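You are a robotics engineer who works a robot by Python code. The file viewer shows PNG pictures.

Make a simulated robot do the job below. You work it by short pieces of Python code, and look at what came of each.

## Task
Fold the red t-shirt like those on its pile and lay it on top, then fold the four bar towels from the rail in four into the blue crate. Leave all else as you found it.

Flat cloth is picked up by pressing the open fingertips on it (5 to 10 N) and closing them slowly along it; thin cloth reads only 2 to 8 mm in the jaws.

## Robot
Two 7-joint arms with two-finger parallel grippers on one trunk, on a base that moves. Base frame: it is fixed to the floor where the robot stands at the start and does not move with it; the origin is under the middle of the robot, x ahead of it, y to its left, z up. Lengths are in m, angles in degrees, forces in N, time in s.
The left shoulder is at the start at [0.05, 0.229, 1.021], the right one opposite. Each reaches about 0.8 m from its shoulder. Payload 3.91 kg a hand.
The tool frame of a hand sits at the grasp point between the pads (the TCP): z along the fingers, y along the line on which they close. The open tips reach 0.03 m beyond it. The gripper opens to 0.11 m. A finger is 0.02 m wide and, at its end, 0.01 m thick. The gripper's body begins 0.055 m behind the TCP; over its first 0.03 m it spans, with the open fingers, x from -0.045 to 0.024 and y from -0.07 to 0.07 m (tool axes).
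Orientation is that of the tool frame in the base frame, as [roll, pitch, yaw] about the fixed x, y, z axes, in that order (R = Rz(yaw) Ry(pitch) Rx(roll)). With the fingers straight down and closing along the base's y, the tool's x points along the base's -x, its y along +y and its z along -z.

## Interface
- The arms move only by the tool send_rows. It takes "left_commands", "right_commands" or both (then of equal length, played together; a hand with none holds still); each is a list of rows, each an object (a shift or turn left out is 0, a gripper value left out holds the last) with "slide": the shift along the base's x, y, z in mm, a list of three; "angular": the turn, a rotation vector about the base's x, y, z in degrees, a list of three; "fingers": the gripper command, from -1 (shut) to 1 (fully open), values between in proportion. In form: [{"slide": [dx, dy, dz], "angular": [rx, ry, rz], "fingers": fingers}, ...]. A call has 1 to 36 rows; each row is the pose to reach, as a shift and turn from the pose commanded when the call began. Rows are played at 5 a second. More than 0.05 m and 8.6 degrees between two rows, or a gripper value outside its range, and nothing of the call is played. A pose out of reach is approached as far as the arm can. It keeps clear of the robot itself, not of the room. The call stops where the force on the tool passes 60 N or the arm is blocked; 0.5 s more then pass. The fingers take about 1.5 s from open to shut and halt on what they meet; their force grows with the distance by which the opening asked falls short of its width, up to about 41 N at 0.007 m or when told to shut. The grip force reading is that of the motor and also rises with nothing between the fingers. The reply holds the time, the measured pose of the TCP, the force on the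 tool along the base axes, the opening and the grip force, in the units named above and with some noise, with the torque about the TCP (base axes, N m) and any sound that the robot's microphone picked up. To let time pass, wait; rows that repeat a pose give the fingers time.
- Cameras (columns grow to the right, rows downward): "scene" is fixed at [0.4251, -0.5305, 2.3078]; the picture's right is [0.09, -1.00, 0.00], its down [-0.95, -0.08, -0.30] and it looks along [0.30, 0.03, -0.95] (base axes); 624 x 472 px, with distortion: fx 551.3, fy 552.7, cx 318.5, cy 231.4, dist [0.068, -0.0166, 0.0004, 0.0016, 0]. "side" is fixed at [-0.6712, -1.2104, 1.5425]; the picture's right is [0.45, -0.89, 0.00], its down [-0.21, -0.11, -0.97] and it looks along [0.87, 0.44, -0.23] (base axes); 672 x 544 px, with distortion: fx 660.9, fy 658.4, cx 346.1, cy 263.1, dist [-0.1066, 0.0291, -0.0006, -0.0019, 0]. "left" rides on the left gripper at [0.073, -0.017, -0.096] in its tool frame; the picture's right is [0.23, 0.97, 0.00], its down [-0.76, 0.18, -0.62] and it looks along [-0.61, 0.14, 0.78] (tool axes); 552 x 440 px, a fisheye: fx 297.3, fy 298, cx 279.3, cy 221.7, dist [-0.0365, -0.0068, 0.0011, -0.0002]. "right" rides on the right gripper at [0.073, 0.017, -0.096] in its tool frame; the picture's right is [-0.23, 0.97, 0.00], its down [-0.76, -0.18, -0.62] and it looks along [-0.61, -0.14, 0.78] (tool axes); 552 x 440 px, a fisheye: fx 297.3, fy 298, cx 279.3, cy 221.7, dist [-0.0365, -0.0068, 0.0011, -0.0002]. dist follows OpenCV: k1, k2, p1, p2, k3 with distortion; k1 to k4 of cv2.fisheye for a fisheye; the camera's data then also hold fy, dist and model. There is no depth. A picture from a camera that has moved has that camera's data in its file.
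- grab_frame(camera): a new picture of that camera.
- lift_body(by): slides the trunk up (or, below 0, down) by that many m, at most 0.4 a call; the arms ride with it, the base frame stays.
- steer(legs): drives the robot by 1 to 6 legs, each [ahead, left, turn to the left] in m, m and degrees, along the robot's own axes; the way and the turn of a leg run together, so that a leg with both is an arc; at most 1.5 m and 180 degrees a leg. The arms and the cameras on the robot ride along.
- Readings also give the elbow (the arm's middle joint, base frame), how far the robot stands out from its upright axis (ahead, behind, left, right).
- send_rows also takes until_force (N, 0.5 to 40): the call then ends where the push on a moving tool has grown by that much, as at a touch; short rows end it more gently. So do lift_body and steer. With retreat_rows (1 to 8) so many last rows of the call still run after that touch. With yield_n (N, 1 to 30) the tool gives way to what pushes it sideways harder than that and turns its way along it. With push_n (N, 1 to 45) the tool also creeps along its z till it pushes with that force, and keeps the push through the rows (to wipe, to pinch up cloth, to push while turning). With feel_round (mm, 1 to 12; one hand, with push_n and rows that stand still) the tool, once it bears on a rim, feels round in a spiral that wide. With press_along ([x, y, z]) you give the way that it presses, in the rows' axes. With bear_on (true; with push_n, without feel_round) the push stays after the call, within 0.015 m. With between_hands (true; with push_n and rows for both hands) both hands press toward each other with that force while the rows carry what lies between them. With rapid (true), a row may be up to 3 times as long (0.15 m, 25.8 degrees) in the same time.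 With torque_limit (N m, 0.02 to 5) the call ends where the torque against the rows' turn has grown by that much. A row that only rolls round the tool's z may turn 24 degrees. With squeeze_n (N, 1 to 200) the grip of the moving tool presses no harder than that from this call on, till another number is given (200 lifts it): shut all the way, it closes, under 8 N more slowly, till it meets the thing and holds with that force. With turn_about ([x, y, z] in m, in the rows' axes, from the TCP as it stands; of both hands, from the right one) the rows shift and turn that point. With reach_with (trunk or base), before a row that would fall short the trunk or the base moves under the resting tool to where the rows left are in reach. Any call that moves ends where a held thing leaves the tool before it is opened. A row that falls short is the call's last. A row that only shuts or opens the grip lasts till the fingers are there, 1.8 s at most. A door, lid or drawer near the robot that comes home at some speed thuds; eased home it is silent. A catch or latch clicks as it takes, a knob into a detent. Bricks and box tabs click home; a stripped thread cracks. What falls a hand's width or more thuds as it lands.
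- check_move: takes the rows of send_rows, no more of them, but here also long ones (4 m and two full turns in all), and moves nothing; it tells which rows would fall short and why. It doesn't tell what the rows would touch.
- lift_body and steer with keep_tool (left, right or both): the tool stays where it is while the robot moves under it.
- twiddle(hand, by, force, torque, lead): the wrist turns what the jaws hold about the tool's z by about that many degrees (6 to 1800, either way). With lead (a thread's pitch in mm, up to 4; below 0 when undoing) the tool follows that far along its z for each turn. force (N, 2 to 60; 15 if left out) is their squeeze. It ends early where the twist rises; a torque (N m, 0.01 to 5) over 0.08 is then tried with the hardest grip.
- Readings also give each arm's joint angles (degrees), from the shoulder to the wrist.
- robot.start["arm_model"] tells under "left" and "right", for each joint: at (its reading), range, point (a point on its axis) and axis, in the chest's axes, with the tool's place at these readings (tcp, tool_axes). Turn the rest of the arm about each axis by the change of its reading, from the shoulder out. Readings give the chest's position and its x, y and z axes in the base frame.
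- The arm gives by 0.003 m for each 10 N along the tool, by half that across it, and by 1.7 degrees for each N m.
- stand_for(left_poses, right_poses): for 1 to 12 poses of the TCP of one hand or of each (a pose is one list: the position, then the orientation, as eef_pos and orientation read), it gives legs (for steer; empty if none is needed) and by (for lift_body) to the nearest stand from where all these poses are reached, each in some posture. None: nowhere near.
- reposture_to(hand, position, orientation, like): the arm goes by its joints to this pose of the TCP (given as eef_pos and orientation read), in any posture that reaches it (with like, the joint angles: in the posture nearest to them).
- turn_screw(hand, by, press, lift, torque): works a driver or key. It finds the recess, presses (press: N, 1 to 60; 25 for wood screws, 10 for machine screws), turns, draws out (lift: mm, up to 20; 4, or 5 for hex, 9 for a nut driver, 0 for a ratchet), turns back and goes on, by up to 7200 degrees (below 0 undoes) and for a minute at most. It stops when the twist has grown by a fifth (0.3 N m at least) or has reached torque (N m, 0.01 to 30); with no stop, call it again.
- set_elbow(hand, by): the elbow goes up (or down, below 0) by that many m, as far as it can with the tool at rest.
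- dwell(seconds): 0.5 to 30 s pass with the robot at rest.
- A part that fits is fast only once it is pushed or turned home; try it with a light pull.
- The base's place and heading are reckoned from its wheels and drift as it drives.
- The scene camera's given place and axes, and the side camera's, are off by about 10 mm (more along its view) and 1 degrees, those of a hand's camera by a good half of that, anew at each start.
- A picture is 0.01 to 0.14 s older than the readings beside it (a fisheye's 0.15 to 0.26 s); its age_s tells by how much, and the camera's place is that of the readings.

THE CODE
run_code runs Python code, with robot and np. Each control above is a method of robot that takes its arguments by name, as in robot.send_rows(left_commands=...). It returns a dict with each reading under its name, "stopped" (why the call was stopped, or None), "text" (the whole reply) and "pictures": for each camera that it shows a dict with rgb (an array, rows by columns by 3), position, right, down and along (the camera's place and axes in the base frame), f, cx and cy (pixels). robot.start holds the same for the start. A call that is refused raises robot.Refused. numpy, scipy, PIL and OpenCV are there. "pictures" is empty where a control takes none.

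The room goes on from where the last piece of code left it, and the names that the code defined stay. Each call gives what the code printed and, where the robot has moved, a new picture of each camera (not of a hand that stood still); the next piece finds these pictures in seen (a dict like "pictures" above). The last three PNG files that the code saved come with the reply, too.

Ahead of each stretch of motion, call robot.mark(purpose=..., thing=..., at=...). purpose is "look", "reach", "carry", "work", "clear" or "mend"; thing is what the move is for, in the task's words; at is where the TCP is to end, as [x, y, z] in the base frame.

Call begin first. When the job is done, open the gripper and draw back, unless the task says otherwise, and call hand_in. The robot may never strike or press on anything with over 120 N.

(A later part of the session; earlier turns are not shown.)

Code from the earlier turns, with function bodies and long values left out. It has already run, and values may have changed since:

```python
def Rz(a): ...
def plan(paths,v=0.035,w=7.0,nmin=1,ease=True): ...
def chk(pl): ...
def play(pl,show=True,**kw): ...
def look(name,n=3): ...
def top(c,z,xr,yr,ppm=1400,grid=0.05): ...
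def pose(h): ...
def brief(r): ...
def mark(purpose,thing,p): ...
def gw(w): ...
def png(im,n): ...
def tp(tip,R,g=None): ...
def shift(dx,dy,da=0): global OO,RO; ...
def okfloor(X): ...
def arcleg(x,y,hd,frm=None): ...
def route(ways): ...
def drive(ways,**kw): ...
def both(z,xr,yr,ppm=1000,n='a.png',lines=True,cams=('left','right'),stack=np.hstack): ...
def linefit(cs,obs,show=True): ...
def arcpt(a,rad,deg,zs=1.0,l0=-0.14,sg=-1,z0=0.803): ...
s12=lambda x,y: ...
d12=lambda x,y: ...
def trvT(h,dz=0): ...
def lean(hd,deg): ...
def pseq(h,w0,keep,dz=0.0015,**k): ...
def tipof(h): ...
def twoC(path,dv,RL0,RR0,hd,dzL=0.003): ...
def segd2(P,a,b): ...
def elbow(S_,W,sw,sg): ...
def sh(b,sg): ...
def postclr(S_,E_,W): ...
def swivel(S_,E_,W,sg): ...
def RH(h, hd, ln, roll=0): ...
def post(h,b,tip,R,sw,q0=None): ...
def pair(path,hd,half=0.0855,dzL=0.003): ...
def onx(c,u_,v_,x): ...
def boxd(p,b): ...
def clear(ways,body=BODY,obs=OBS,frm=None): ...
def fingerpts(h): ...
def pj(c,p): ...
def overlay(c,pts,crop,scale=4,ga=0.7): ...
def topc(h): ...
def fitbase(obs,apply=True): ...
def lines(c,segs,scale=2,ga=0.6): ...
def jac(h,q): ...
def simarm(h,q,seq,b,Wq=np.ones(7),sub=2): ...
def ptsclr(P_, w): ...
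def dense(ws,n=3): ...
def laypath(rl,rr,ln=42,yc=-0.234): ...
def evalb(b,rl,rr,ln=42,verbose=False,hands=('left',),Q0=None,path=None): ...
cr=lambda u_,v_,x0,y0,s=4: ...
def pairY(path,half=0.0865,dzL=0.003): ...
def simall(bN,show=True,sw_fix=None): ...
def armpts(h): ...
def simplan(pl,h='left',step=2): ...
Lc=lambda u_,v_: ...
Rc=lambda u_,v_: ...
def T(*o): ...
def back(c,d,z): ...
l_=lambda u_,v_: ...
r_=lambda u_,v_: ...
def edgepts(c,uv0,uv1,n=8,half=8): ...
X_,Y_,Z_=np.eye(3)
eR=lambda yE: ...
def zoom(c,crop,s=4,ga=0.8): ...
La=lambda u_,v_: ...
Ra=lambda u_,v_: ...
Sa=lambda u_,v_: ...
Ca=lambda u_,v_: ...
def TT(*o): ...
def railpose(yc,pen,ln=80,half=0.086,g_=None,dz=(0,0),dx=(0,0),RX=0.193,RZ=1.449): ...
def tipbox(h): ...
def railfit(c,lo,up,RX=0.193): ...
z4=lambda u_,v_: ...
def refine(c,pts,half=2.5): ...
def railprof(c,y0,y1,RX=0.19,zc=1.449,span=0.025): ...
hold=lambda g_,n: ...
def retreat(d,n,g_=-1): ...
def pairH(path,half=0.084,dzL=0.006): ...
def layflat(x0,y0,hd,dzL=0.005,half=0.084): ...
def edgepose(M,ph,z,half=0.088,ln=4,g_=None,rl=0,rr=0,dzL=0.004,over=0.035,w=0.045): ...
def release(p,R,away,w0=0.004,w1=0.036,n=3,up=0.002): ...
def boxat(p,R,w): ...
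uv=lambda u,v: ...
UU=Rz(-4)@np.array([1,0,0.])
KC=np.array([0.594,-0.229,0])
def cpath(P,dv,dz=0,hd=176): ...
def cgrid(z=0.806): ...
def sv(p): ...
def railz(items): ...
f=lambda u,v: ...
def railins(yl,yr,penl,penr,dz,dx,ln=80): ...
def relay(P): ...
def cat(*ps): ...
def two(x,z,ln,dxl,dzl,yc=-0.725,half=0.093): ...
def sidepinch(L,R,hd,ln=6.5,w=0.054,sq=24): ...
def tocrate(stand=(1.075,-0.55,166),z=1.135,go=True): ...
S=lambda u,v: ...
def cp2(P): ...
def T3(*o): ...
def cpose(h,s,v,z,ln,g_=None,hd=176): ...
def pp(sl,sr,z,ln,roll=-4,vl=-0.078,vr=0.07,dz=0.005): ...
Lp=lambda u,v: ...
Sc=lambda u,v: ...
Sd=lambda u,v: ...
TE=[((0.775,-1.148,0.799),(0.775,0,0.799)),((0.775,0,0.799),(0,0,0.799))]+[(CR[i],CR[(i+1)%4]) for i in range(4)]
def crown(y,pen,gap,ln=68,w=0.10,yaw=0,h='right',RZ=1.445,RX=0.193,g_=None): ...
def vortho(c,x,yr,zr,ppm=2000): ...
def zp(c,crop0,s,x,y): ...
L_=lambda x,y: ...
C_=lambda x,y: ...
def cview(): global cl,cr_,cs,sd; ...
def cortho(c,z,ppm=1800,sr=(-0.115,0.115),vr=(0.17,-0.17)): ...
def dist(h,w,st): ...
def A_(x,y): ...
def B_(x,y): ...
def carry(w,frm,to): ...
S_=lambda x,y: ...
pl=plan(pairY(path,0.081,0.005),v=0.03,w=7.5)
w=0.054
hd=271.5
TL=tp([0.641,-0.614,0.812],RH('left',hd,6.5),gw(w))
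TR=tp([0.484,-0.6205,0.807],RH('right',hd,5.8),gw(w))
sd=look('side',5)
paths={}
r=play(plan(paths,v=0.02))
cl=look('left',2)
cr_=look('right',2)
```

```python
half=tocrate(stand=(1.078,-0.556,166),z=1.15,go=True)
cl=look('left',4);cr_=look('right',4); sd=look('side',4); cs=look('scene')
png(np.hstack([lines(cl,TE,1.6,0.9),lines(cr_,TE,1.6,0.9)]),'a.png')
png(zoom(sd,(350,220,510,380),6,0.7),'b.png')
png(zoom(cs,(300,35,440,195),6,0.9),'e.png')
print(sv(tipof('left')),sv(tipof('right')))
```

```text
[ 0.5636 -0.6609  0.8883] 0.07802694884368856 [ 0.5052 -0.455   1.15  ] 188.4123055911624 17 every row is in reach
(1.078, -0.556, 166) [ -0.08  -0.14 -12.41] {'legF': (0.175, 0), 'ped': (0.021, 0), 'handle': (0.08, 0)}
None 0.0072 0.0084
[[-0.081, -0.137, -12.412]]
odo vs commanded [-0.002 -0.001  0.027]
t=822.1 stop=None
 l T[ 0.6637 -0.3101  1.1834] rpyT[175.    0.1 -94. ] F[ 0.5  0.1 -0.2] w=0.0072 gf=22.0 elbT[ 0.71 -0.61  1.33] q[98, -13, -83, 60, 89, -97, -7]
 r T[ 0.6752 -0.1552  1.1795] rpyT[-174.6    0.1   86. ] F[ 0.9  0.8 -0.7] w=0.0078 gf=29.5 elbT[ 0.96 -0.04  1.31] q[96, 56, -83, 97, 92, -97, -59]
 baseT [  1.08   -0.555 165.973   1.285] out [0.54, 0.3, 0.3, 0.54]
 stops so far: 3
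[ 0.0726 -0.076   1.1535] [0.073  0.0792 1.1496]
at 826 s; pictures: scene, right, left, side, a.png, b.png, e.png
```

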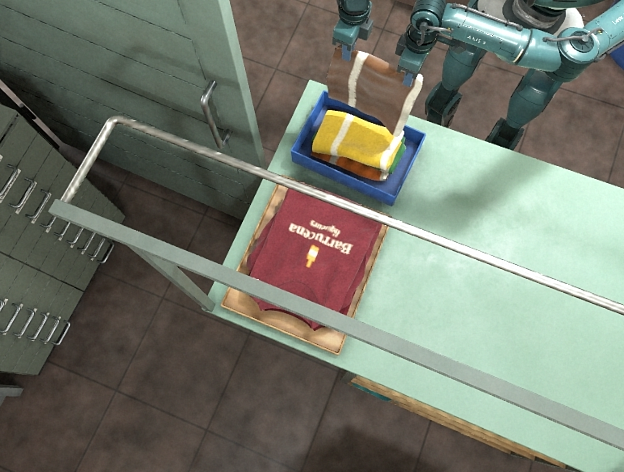

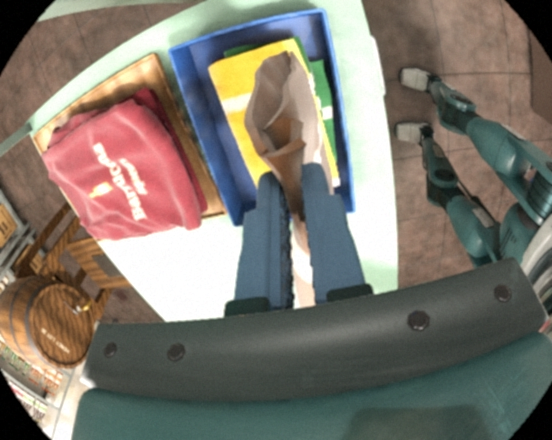

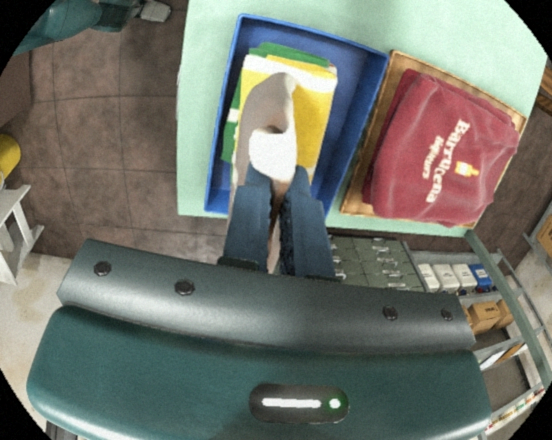

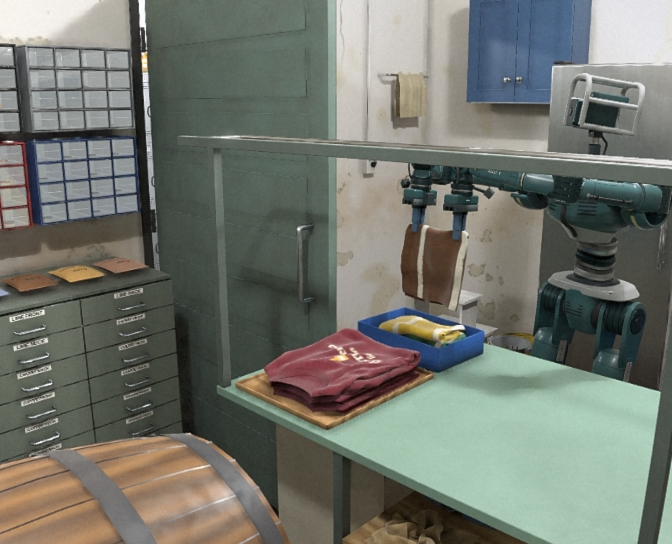

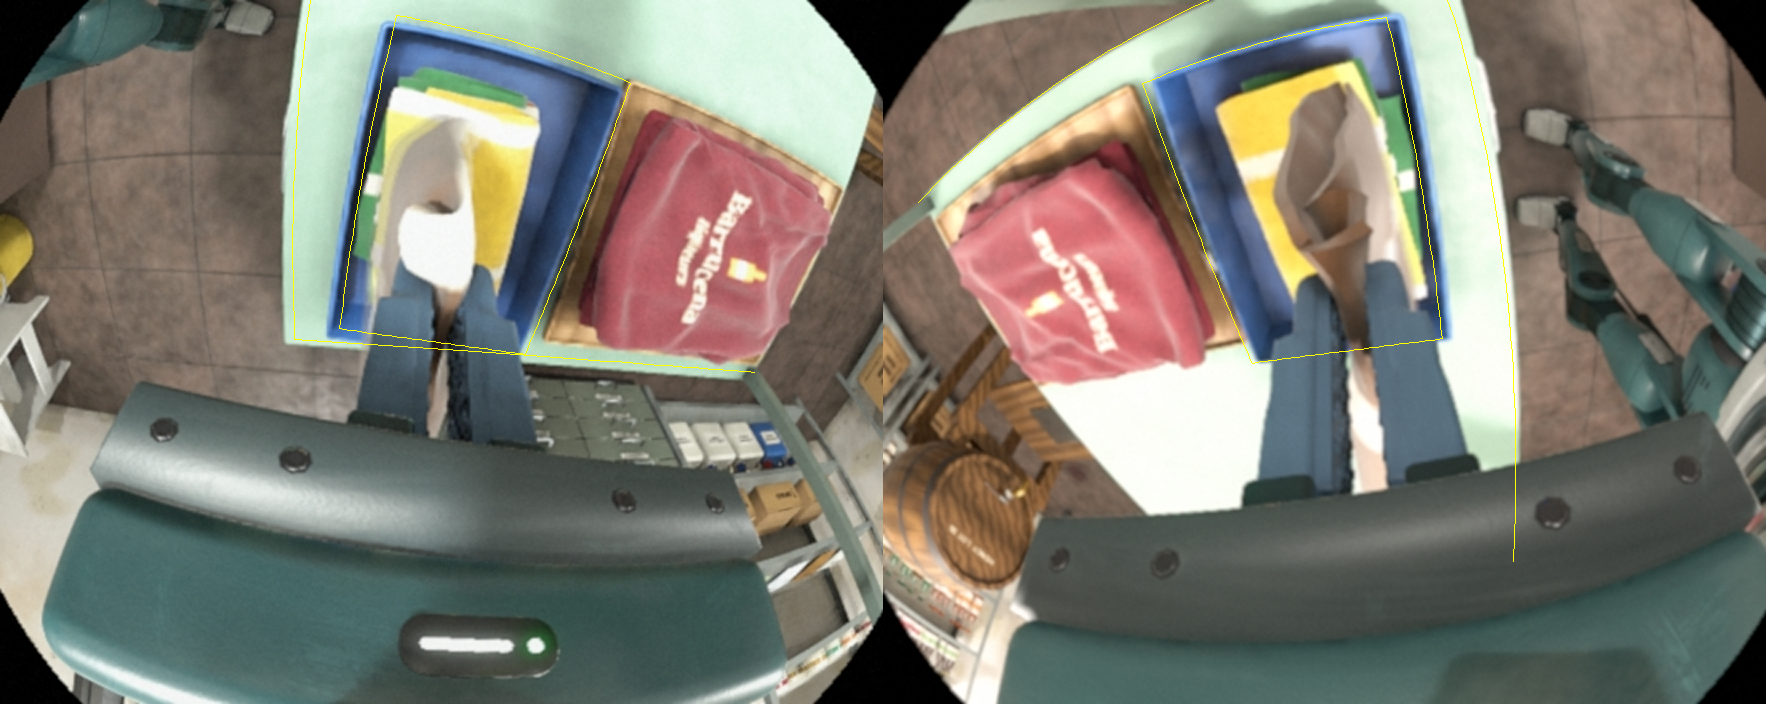

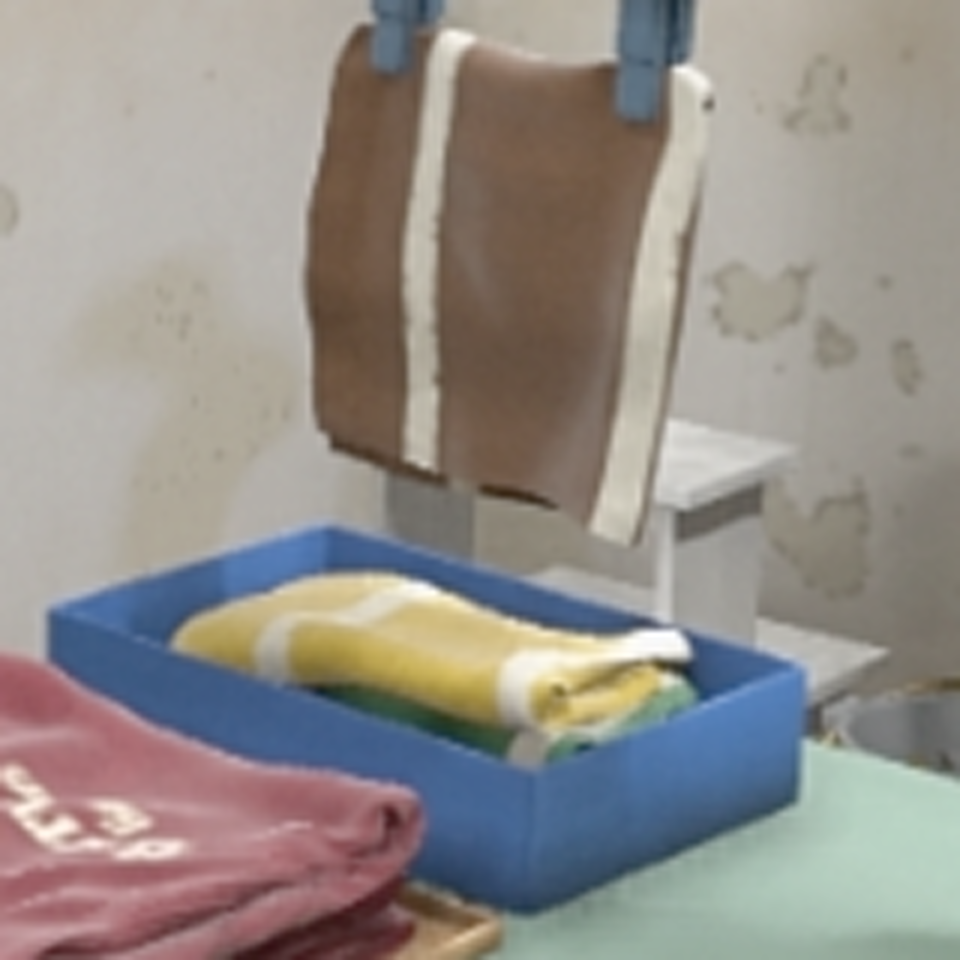

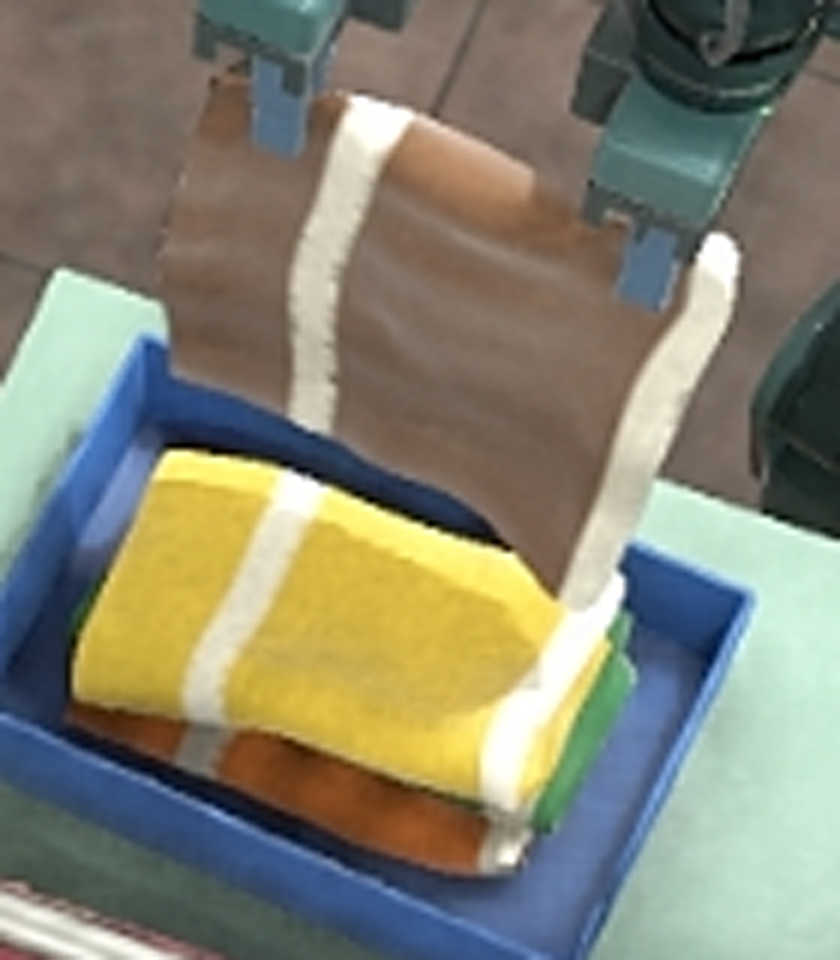

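```python
shift(-0.008,-0.003,0)
cl=look('left',4);cr_=look('right',4); sd=look('side',4); cs=look('scene',4)
png(np.hstack([zoom(cl,(215,30,355,170),6,1.2),zoom(cr_,(195,25,335,165),6,1.1)]),'d.png')
png(np.hstack([zoom(sd,(350,220,510,380),6,0.7),zoom(cs,(300,35,440,195),6,0.9)]),'e.png')
```

```text
at 826 s; pictures: d.png, e.png
```

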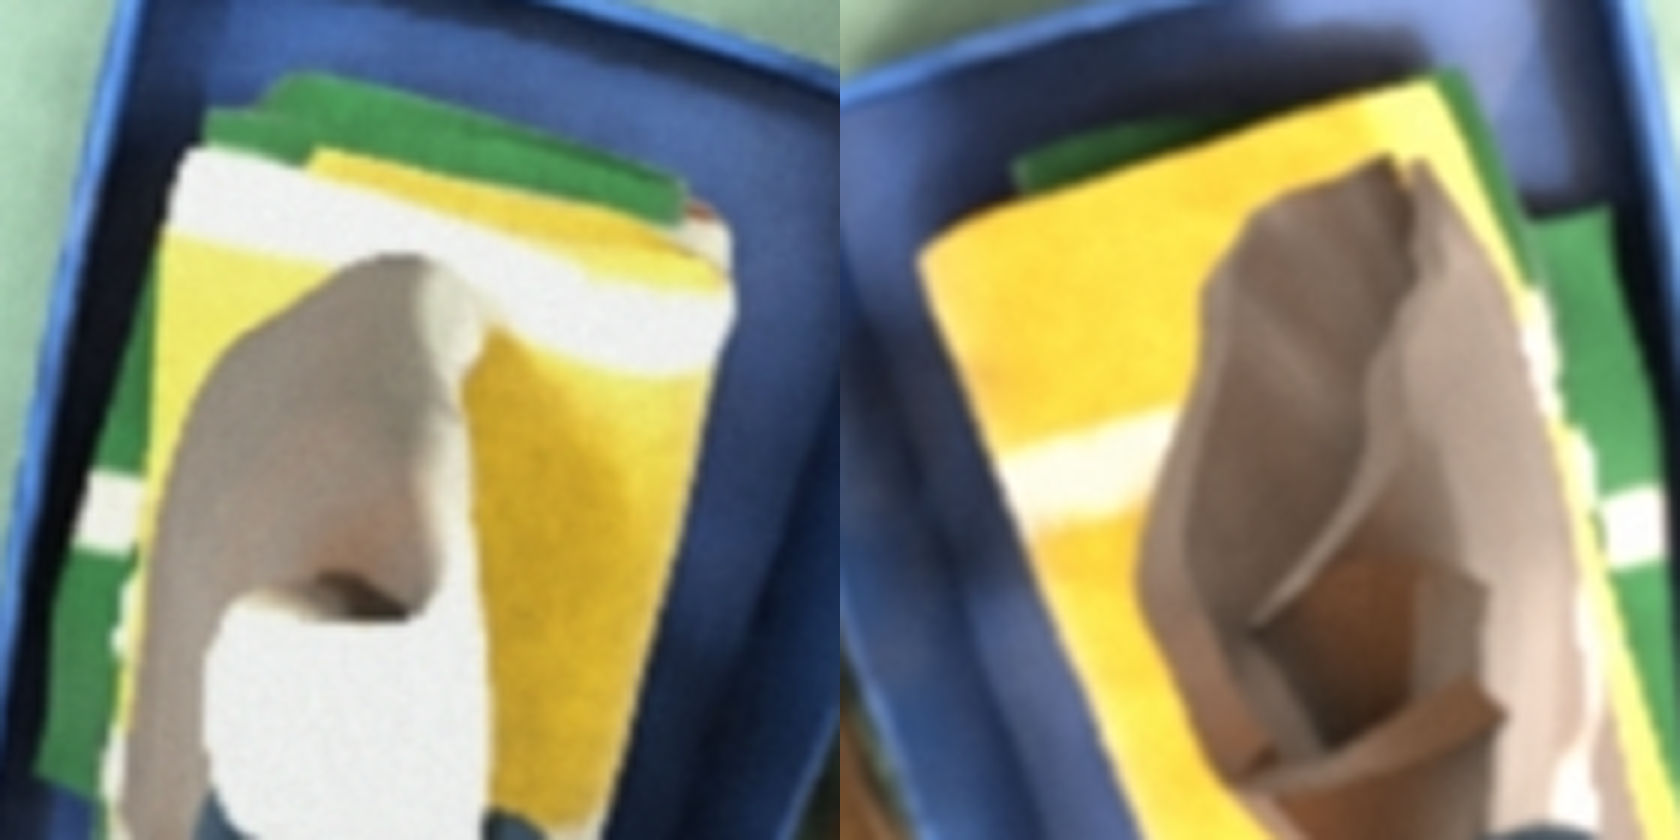

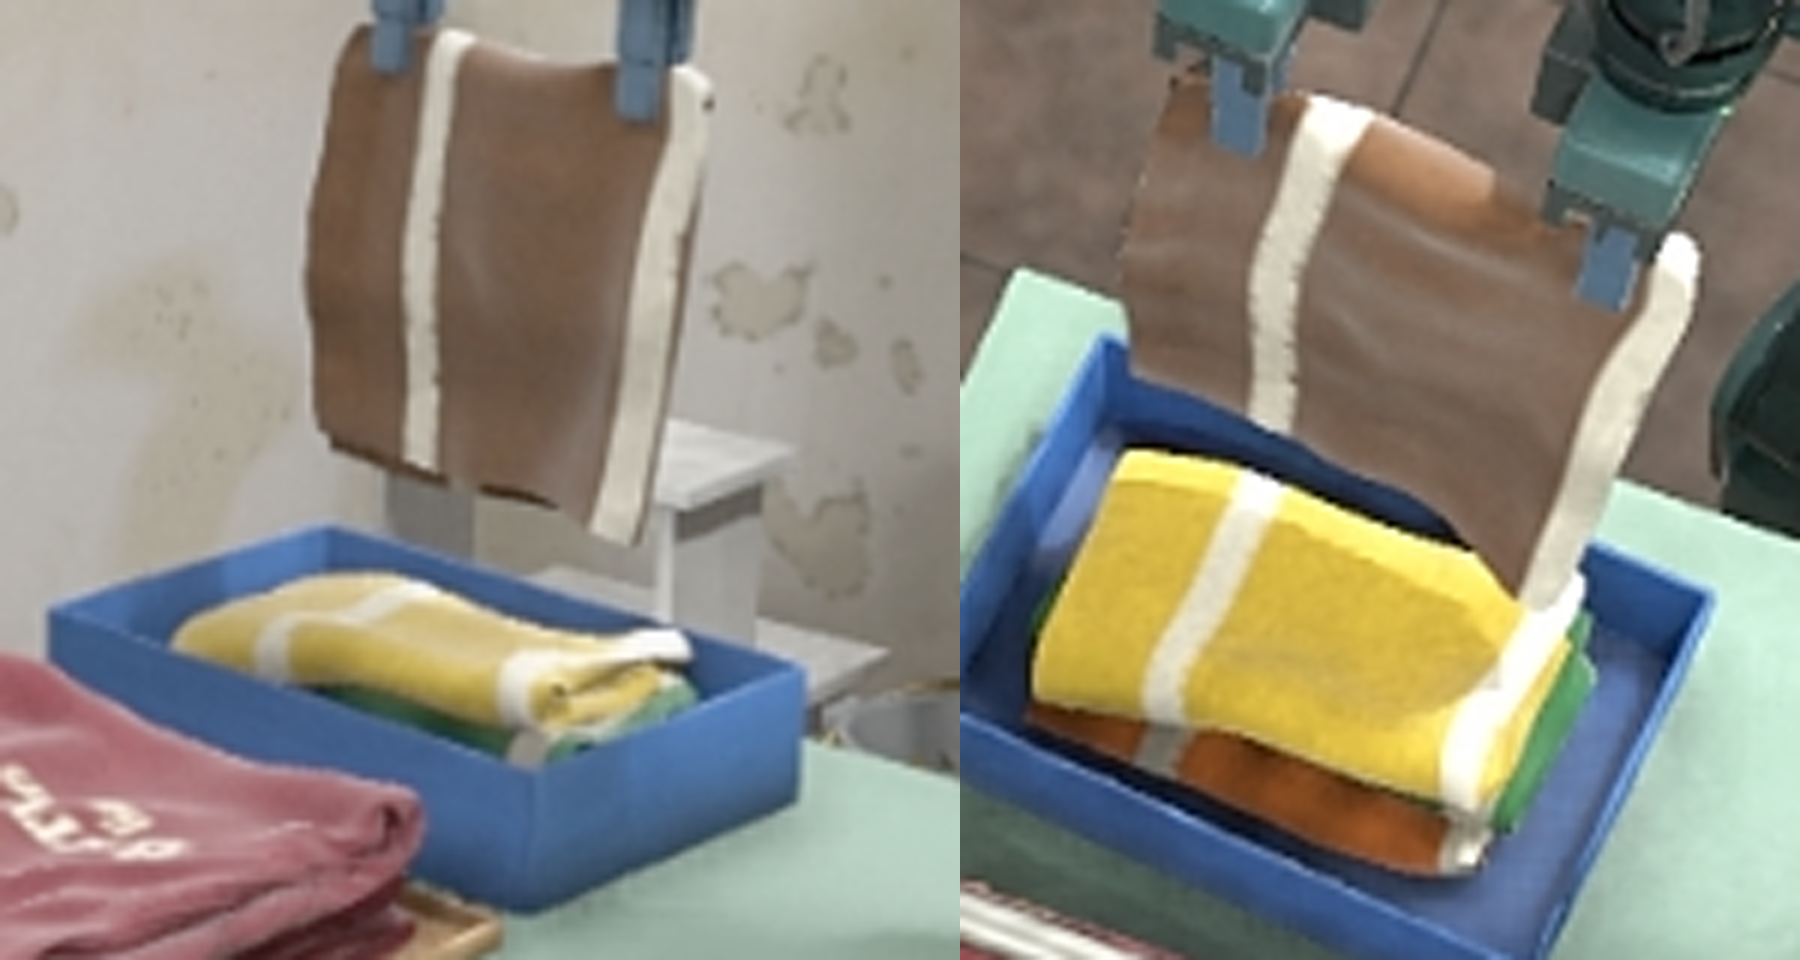

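```python
L_=lambda x,y: zp(cl,(215,30),6,x,y); R_=lambda x,y: zp(cr_,(195,25),6,x-840,y); S_=lambda x,y: zp(sd,(350,220),6,x,y); C_=lambda x,y: zp(cs,(300,35),6,x-960,y)
print('fold corner',T3(L_(420,258),S_(632,545),C_(1560,605)))
print('N corner',T3(R_(1388,158),S_(318,430),C_(1132,372)))
print('F corner',T3(R_(1422,165),S_(332,447)))
print('N stripe bottom',T3(S_(422,467),C_(1272,425)))
print('yellow +y near',T3(R_(1425,85),C_(1125,452),S_(315,577)))
print('yellow +y far',T3(R_(920,250),C_(1035,680),S_(175,635)))
print('yellow stripe near',T3(C_(1262,477),S_(420,585)))
print('yellow stripe far',T3(R_(1020,495),C_(1165,690),S_(275,630)))
print('yellow -y near',T3(L_(190,150),C_(1582,578),S_(678,633)))
print('yellow -y far',T3(L_(715,335),C_(1465,770),S_(520,660)))
print(sv(tipof('left')),sv(tipof('right')))
```

```text
fold corner (array([ 0.0386, -0.1001,  0.9346]), array([0.0039, 0.0018, 0.0038]))
N corner (array([0.0548, 0.1198, 0.9453]), array([0.005 , 0.0021, 0.0031]))
F corner (array([0.0604, 0.1139, 0.9357]), array([0.0026, 0.0026]))
N stripe bottom (array([0.0609, 0.0541, 0.9376]), array([0.0001, 0.0001]))
yellow +y near (array([0.0601, 0.1255, 0.8597]), array([0.0035, 0.0023, 0.0013]))
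yellow +y far (array([-0.0642,  0.1139,  0.8568]), array([0.0025, 0.0038, 0.0023]))
yellow stripe near (array([0.0709, 0.0605, 0.8683]), array([0.001, 0.001]))
yellow stripe far (array([-0.0524,  0.0517,  0.8742]), array([0.0026, 0.0016, 0.0011]))
yellow -y near (array([ 0.0848, -0.101 ,  0.8775]), array([0.0019, 0.0014, 0.0021]))
yellow -y far (array([-0.0363, -0.0914,  0.8914]), array([0.0035, 0.0024, 0.002 ]))
[ 0.0648 -0.0795  1.1535] [0.0652 0.0757 1.1496]
at 826 s; pictures: none, as the robot has not moved
```

```python
half=0.0775
P=[(0.066,0.001,1.108,4,180),(0.066,0.001,1.082,4,180.5),(0.058,0.001,1.067,6,180),(0.036,0.001,1.051,9,179),(0.012,0.001,1.032,12,178)]
pl=plan(pairH(cp2(P),half,0.009),v=0.014); t=chk(pl); print(len(pl['left']),t)
if t.startswith('every'):
    mark('work','brown bar towel',KC+UU*0.03+[0,0,0.93])
    r=play(pl); cview(); png(np.hstack([cortho(cr_,0.876,2200),cortho(cl,0.88,2200)]),'c.png')
```

```text
12 every row is in reach
t=828.6 stop=None
 l T[ 0.6095 -0.3064  1.0721] rpyT[168.3  -0.  -92.1] F[ 0.9  0.6 -0.6] w=0.0072 gf=22.0 elbT[ 0.71 -0.6   1.28] q[88, -14, -94, 54, 79, -85, -8]
 r T[ 0.6148 -0.1512  1.0638] rpyT[-168.4   -0.1   88.1] F[ 0.8 -0.2 -0.7] w=0.0078 gf=29.3 elbT[ 0.93 -0.05  1.26] q[84, 52, -87, 90, 81, -77, -64]
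 baseT [  1.072  -0.558 165.973   1.285] out [0.59, 0.3, 0.3, 0.52]
 left joints allow a turn about the tool's z of: [160.0, -180.0] | right joints allow a turn about the tool's z of: [240.0, -110.0] | stops so far: 3
at 829 s; pictures: scene, right, left, side, a.png, b.png, c.png
```

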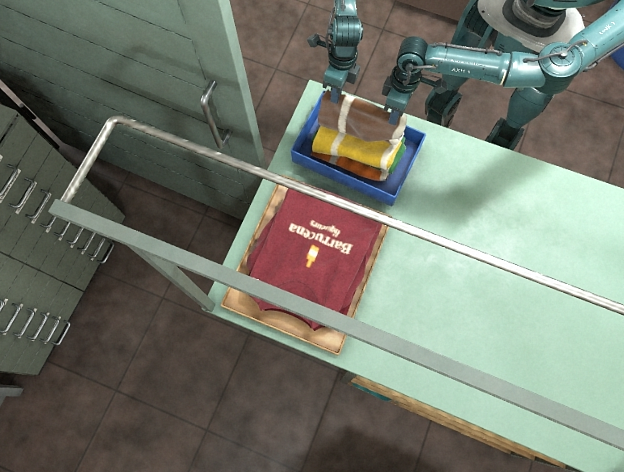

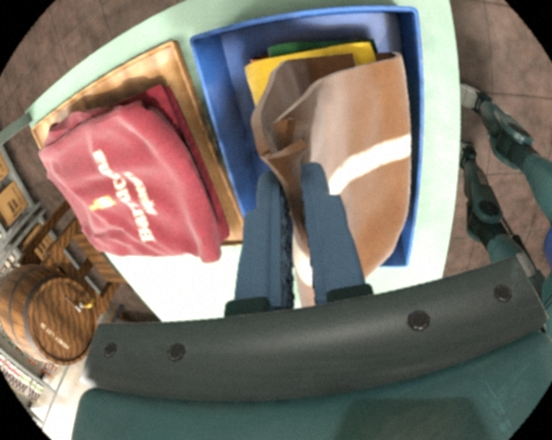

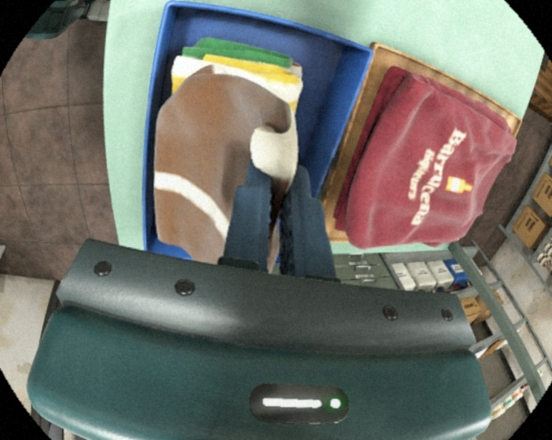

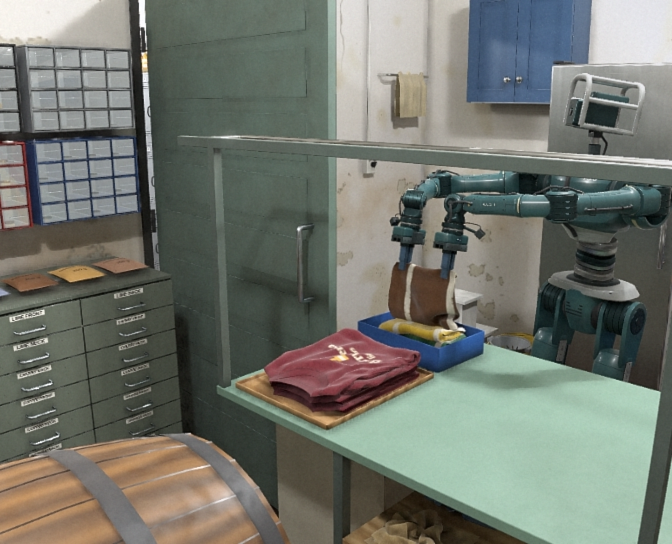

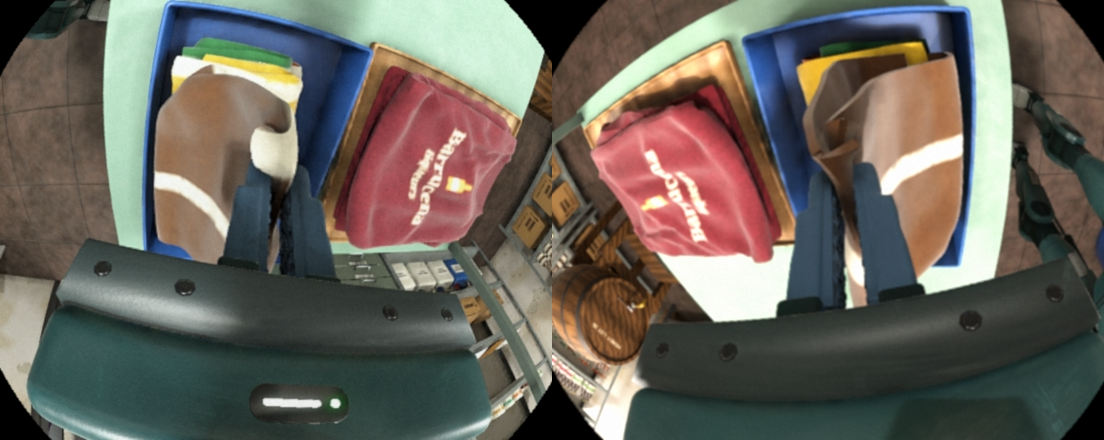

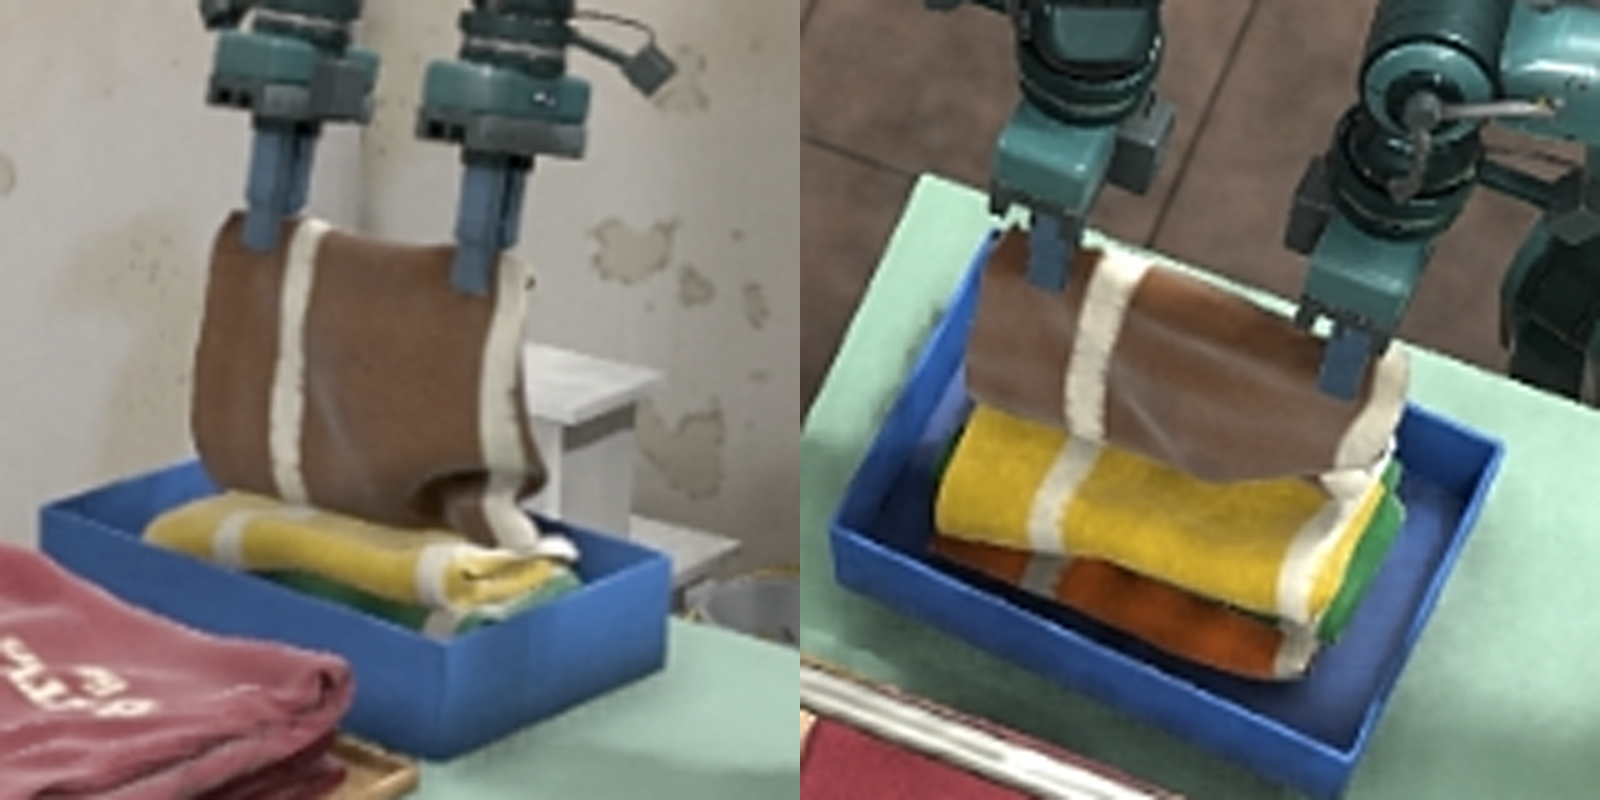

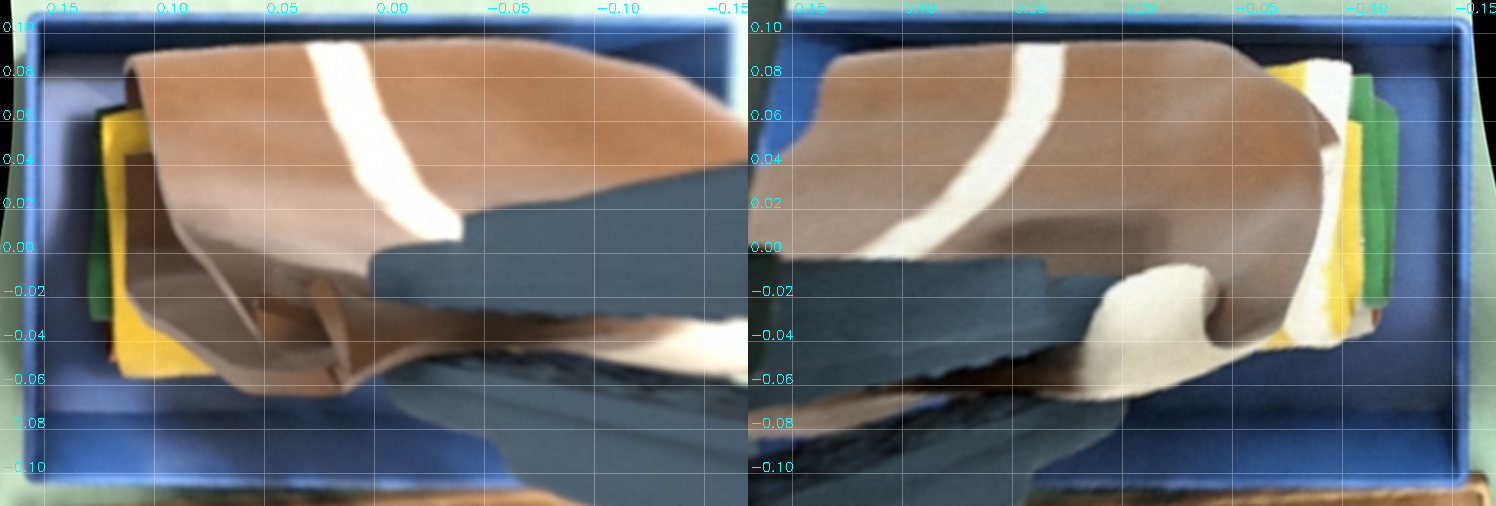

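```python
P=[(-0.012,0.001,1.037,15,173),(-0.036,0.001,1.033,19,169)]
pl=plan(pairH(cp2(P),half,0.016),v=0.012); t=chk(pl); print(len(pl['left']),t)
if t.startswith('every'):
    r=play(pl); cview(); png(np.hstack([cortho(cr_,0.876,2200),cortho(cl,0.88,2200)]),'c.png')
```

```text
6 every row is in reach
t=830.4 stop=None
 l T[ 0.5537 -0.3035  1.0778] rpyT[ 161.     0.  -100.9] F[ 1.   0.3 -0.8] w=0.0072 gf=21.9 elbT[ 0.71 -0.6   1.28] q[89, -15, -94, 47, 74, -78, -23]
 r T[ 0.5826 -0.1514  1.0613] rpyT[-160.7    0.2   79.1] F[ 1.2 -0.1 -0.8] w=0.0075 gf=29.0 elbT[ 0.93 -0.06  1.26] q[82, 49, -87, 88, 74, -72, -52]
 baseT [  1.072  -0.558 165.973   1.285] out [0.61, 0.3, 0.3, 0.52]
 left joints allow a turn about the tool's z of: [150.0, -200.0] | right joints allow a turn about the tool's z of: [230.0, -120.0] | stops so far: 3
at 831 s; pictures: scene, right, left, side, a.png, b.png, c.png
```

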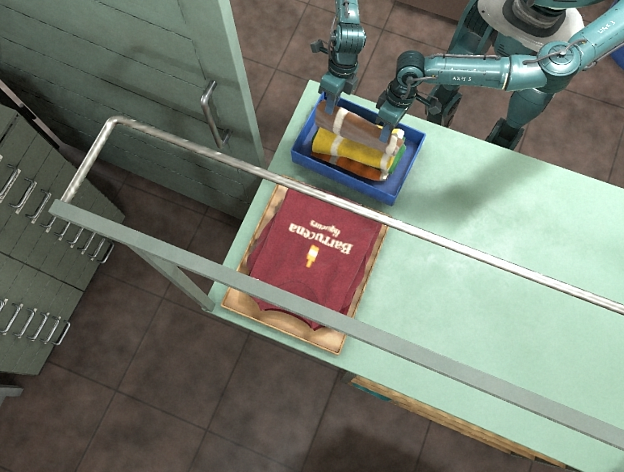

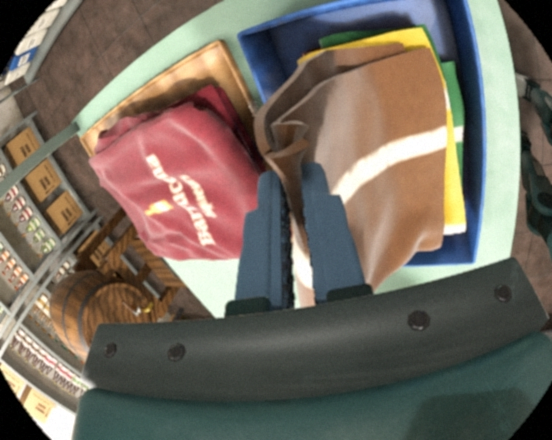

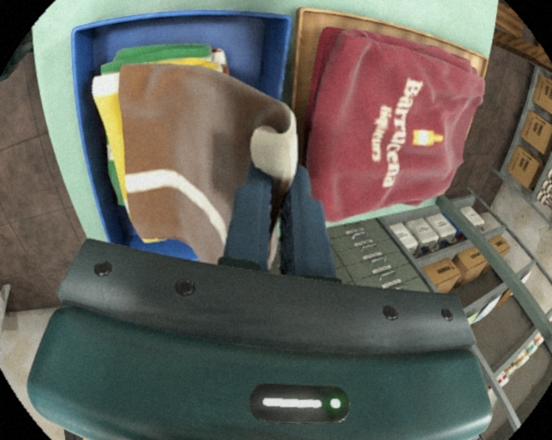

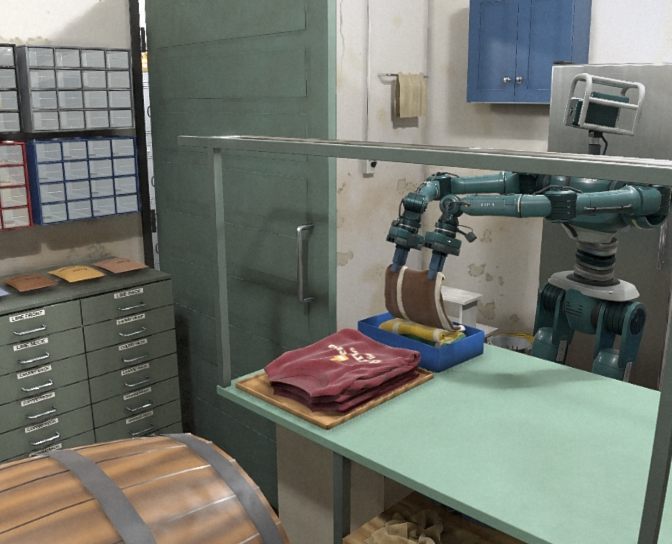

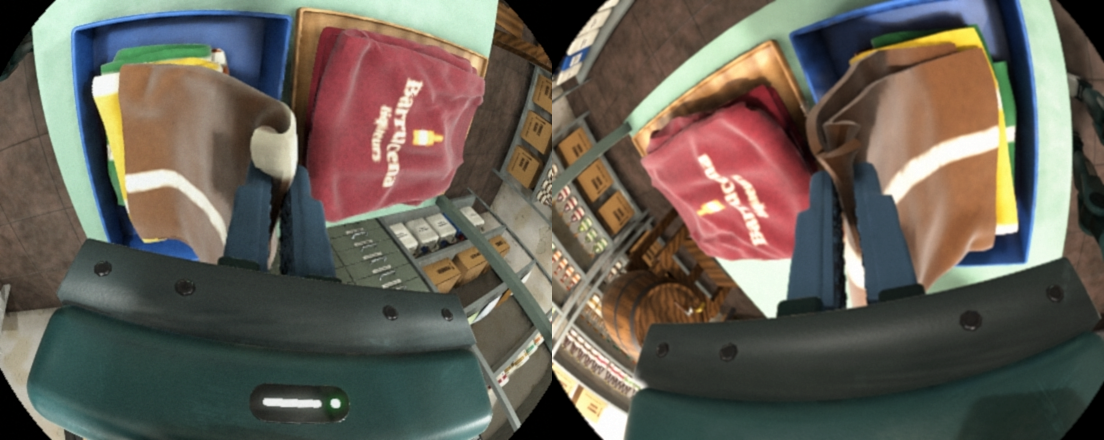

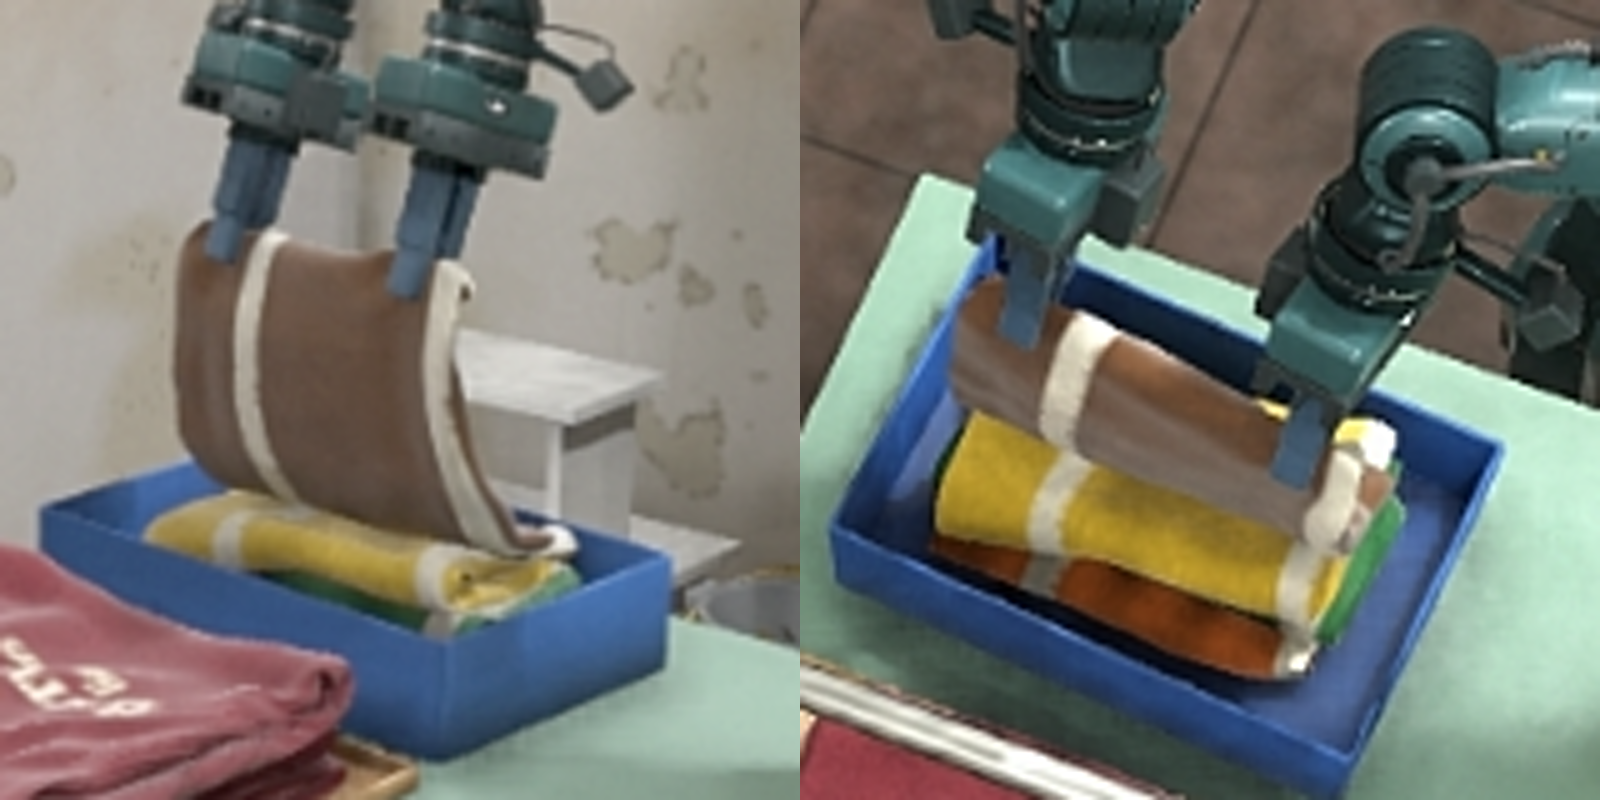

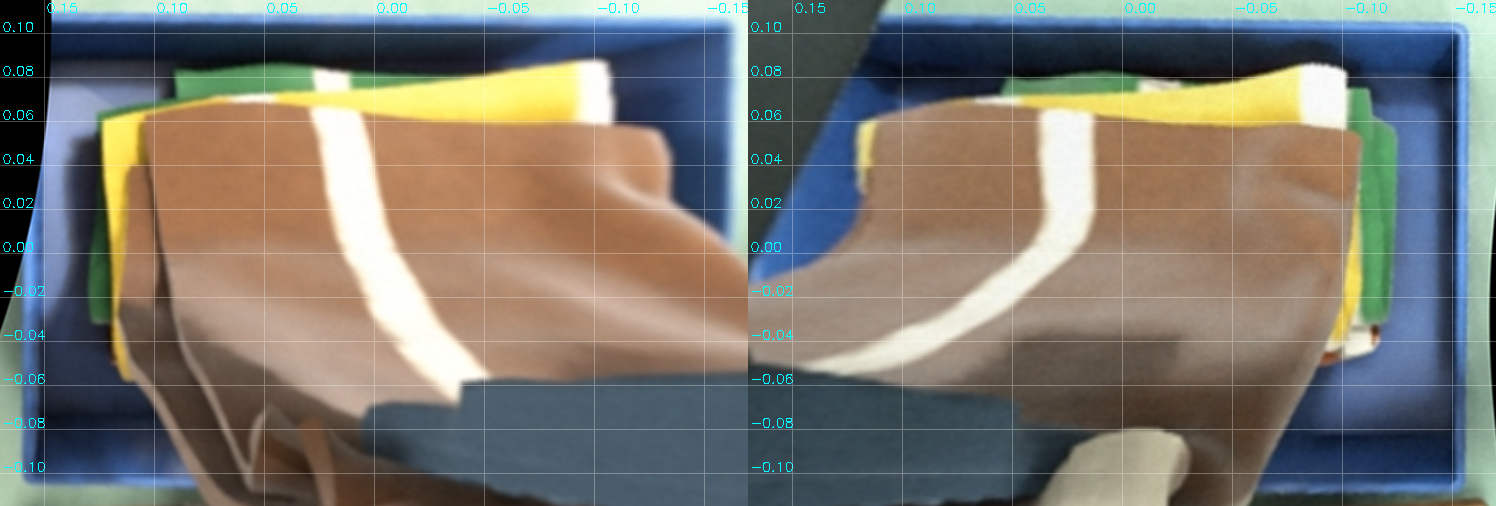

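```python
P=[(-0.054,0.002,0.998,21,172),(-0.047,0.003,0.962,20,174.5),(-0.014,0.004,0.926,16,176),(0.015,0.004,0.903,11,176)]
pl=plan(pairH(cp2(P),half,0.014),v=0.017); t=chk(pl); print(len(pl['left']),t)
if t.startswith('every'):
    r=play(pl); cview(); png(np.hstack([cortho(cr_,0.886,2200),cortho(cl,0.895,2200)]),'c.png')
```

```text
11 every row is in reach
t=833.1 stop=None
 l T[ 0.6089 -0.3038  0.9464] rpyT[168.7  -0.1 -93.8] F[ 0.4  0.7 -0.3] w=0.0072 gf=22.1 elbT[ 0.73 -0.59  1.21] q[75, -19, -100, 42, 72, -73, -14]
 r T[ 0.6205 -0.1491  0.932 ] rpyT[-168.8    0.    85.7] F[ 0.3 -1.  -0.6] w=0.0075 gf=28.7 elbT[ 0.93 -0.06  1.21] q[71, 48, -92, 82, 73, -63, -61]
 baseT [  1.072  -0.558 165.973   1.285] out [0.58, 0.3, 0.3, 0.51]
 left joints allow a turn about the tool's z of: [160.0, -190.0] | right joints allow a turn about the tool's z of: [240.0, -110.0] | stops so far: 3
at 833 s; pictures: scene, right, left, side, a.png, b.png, c.png
```

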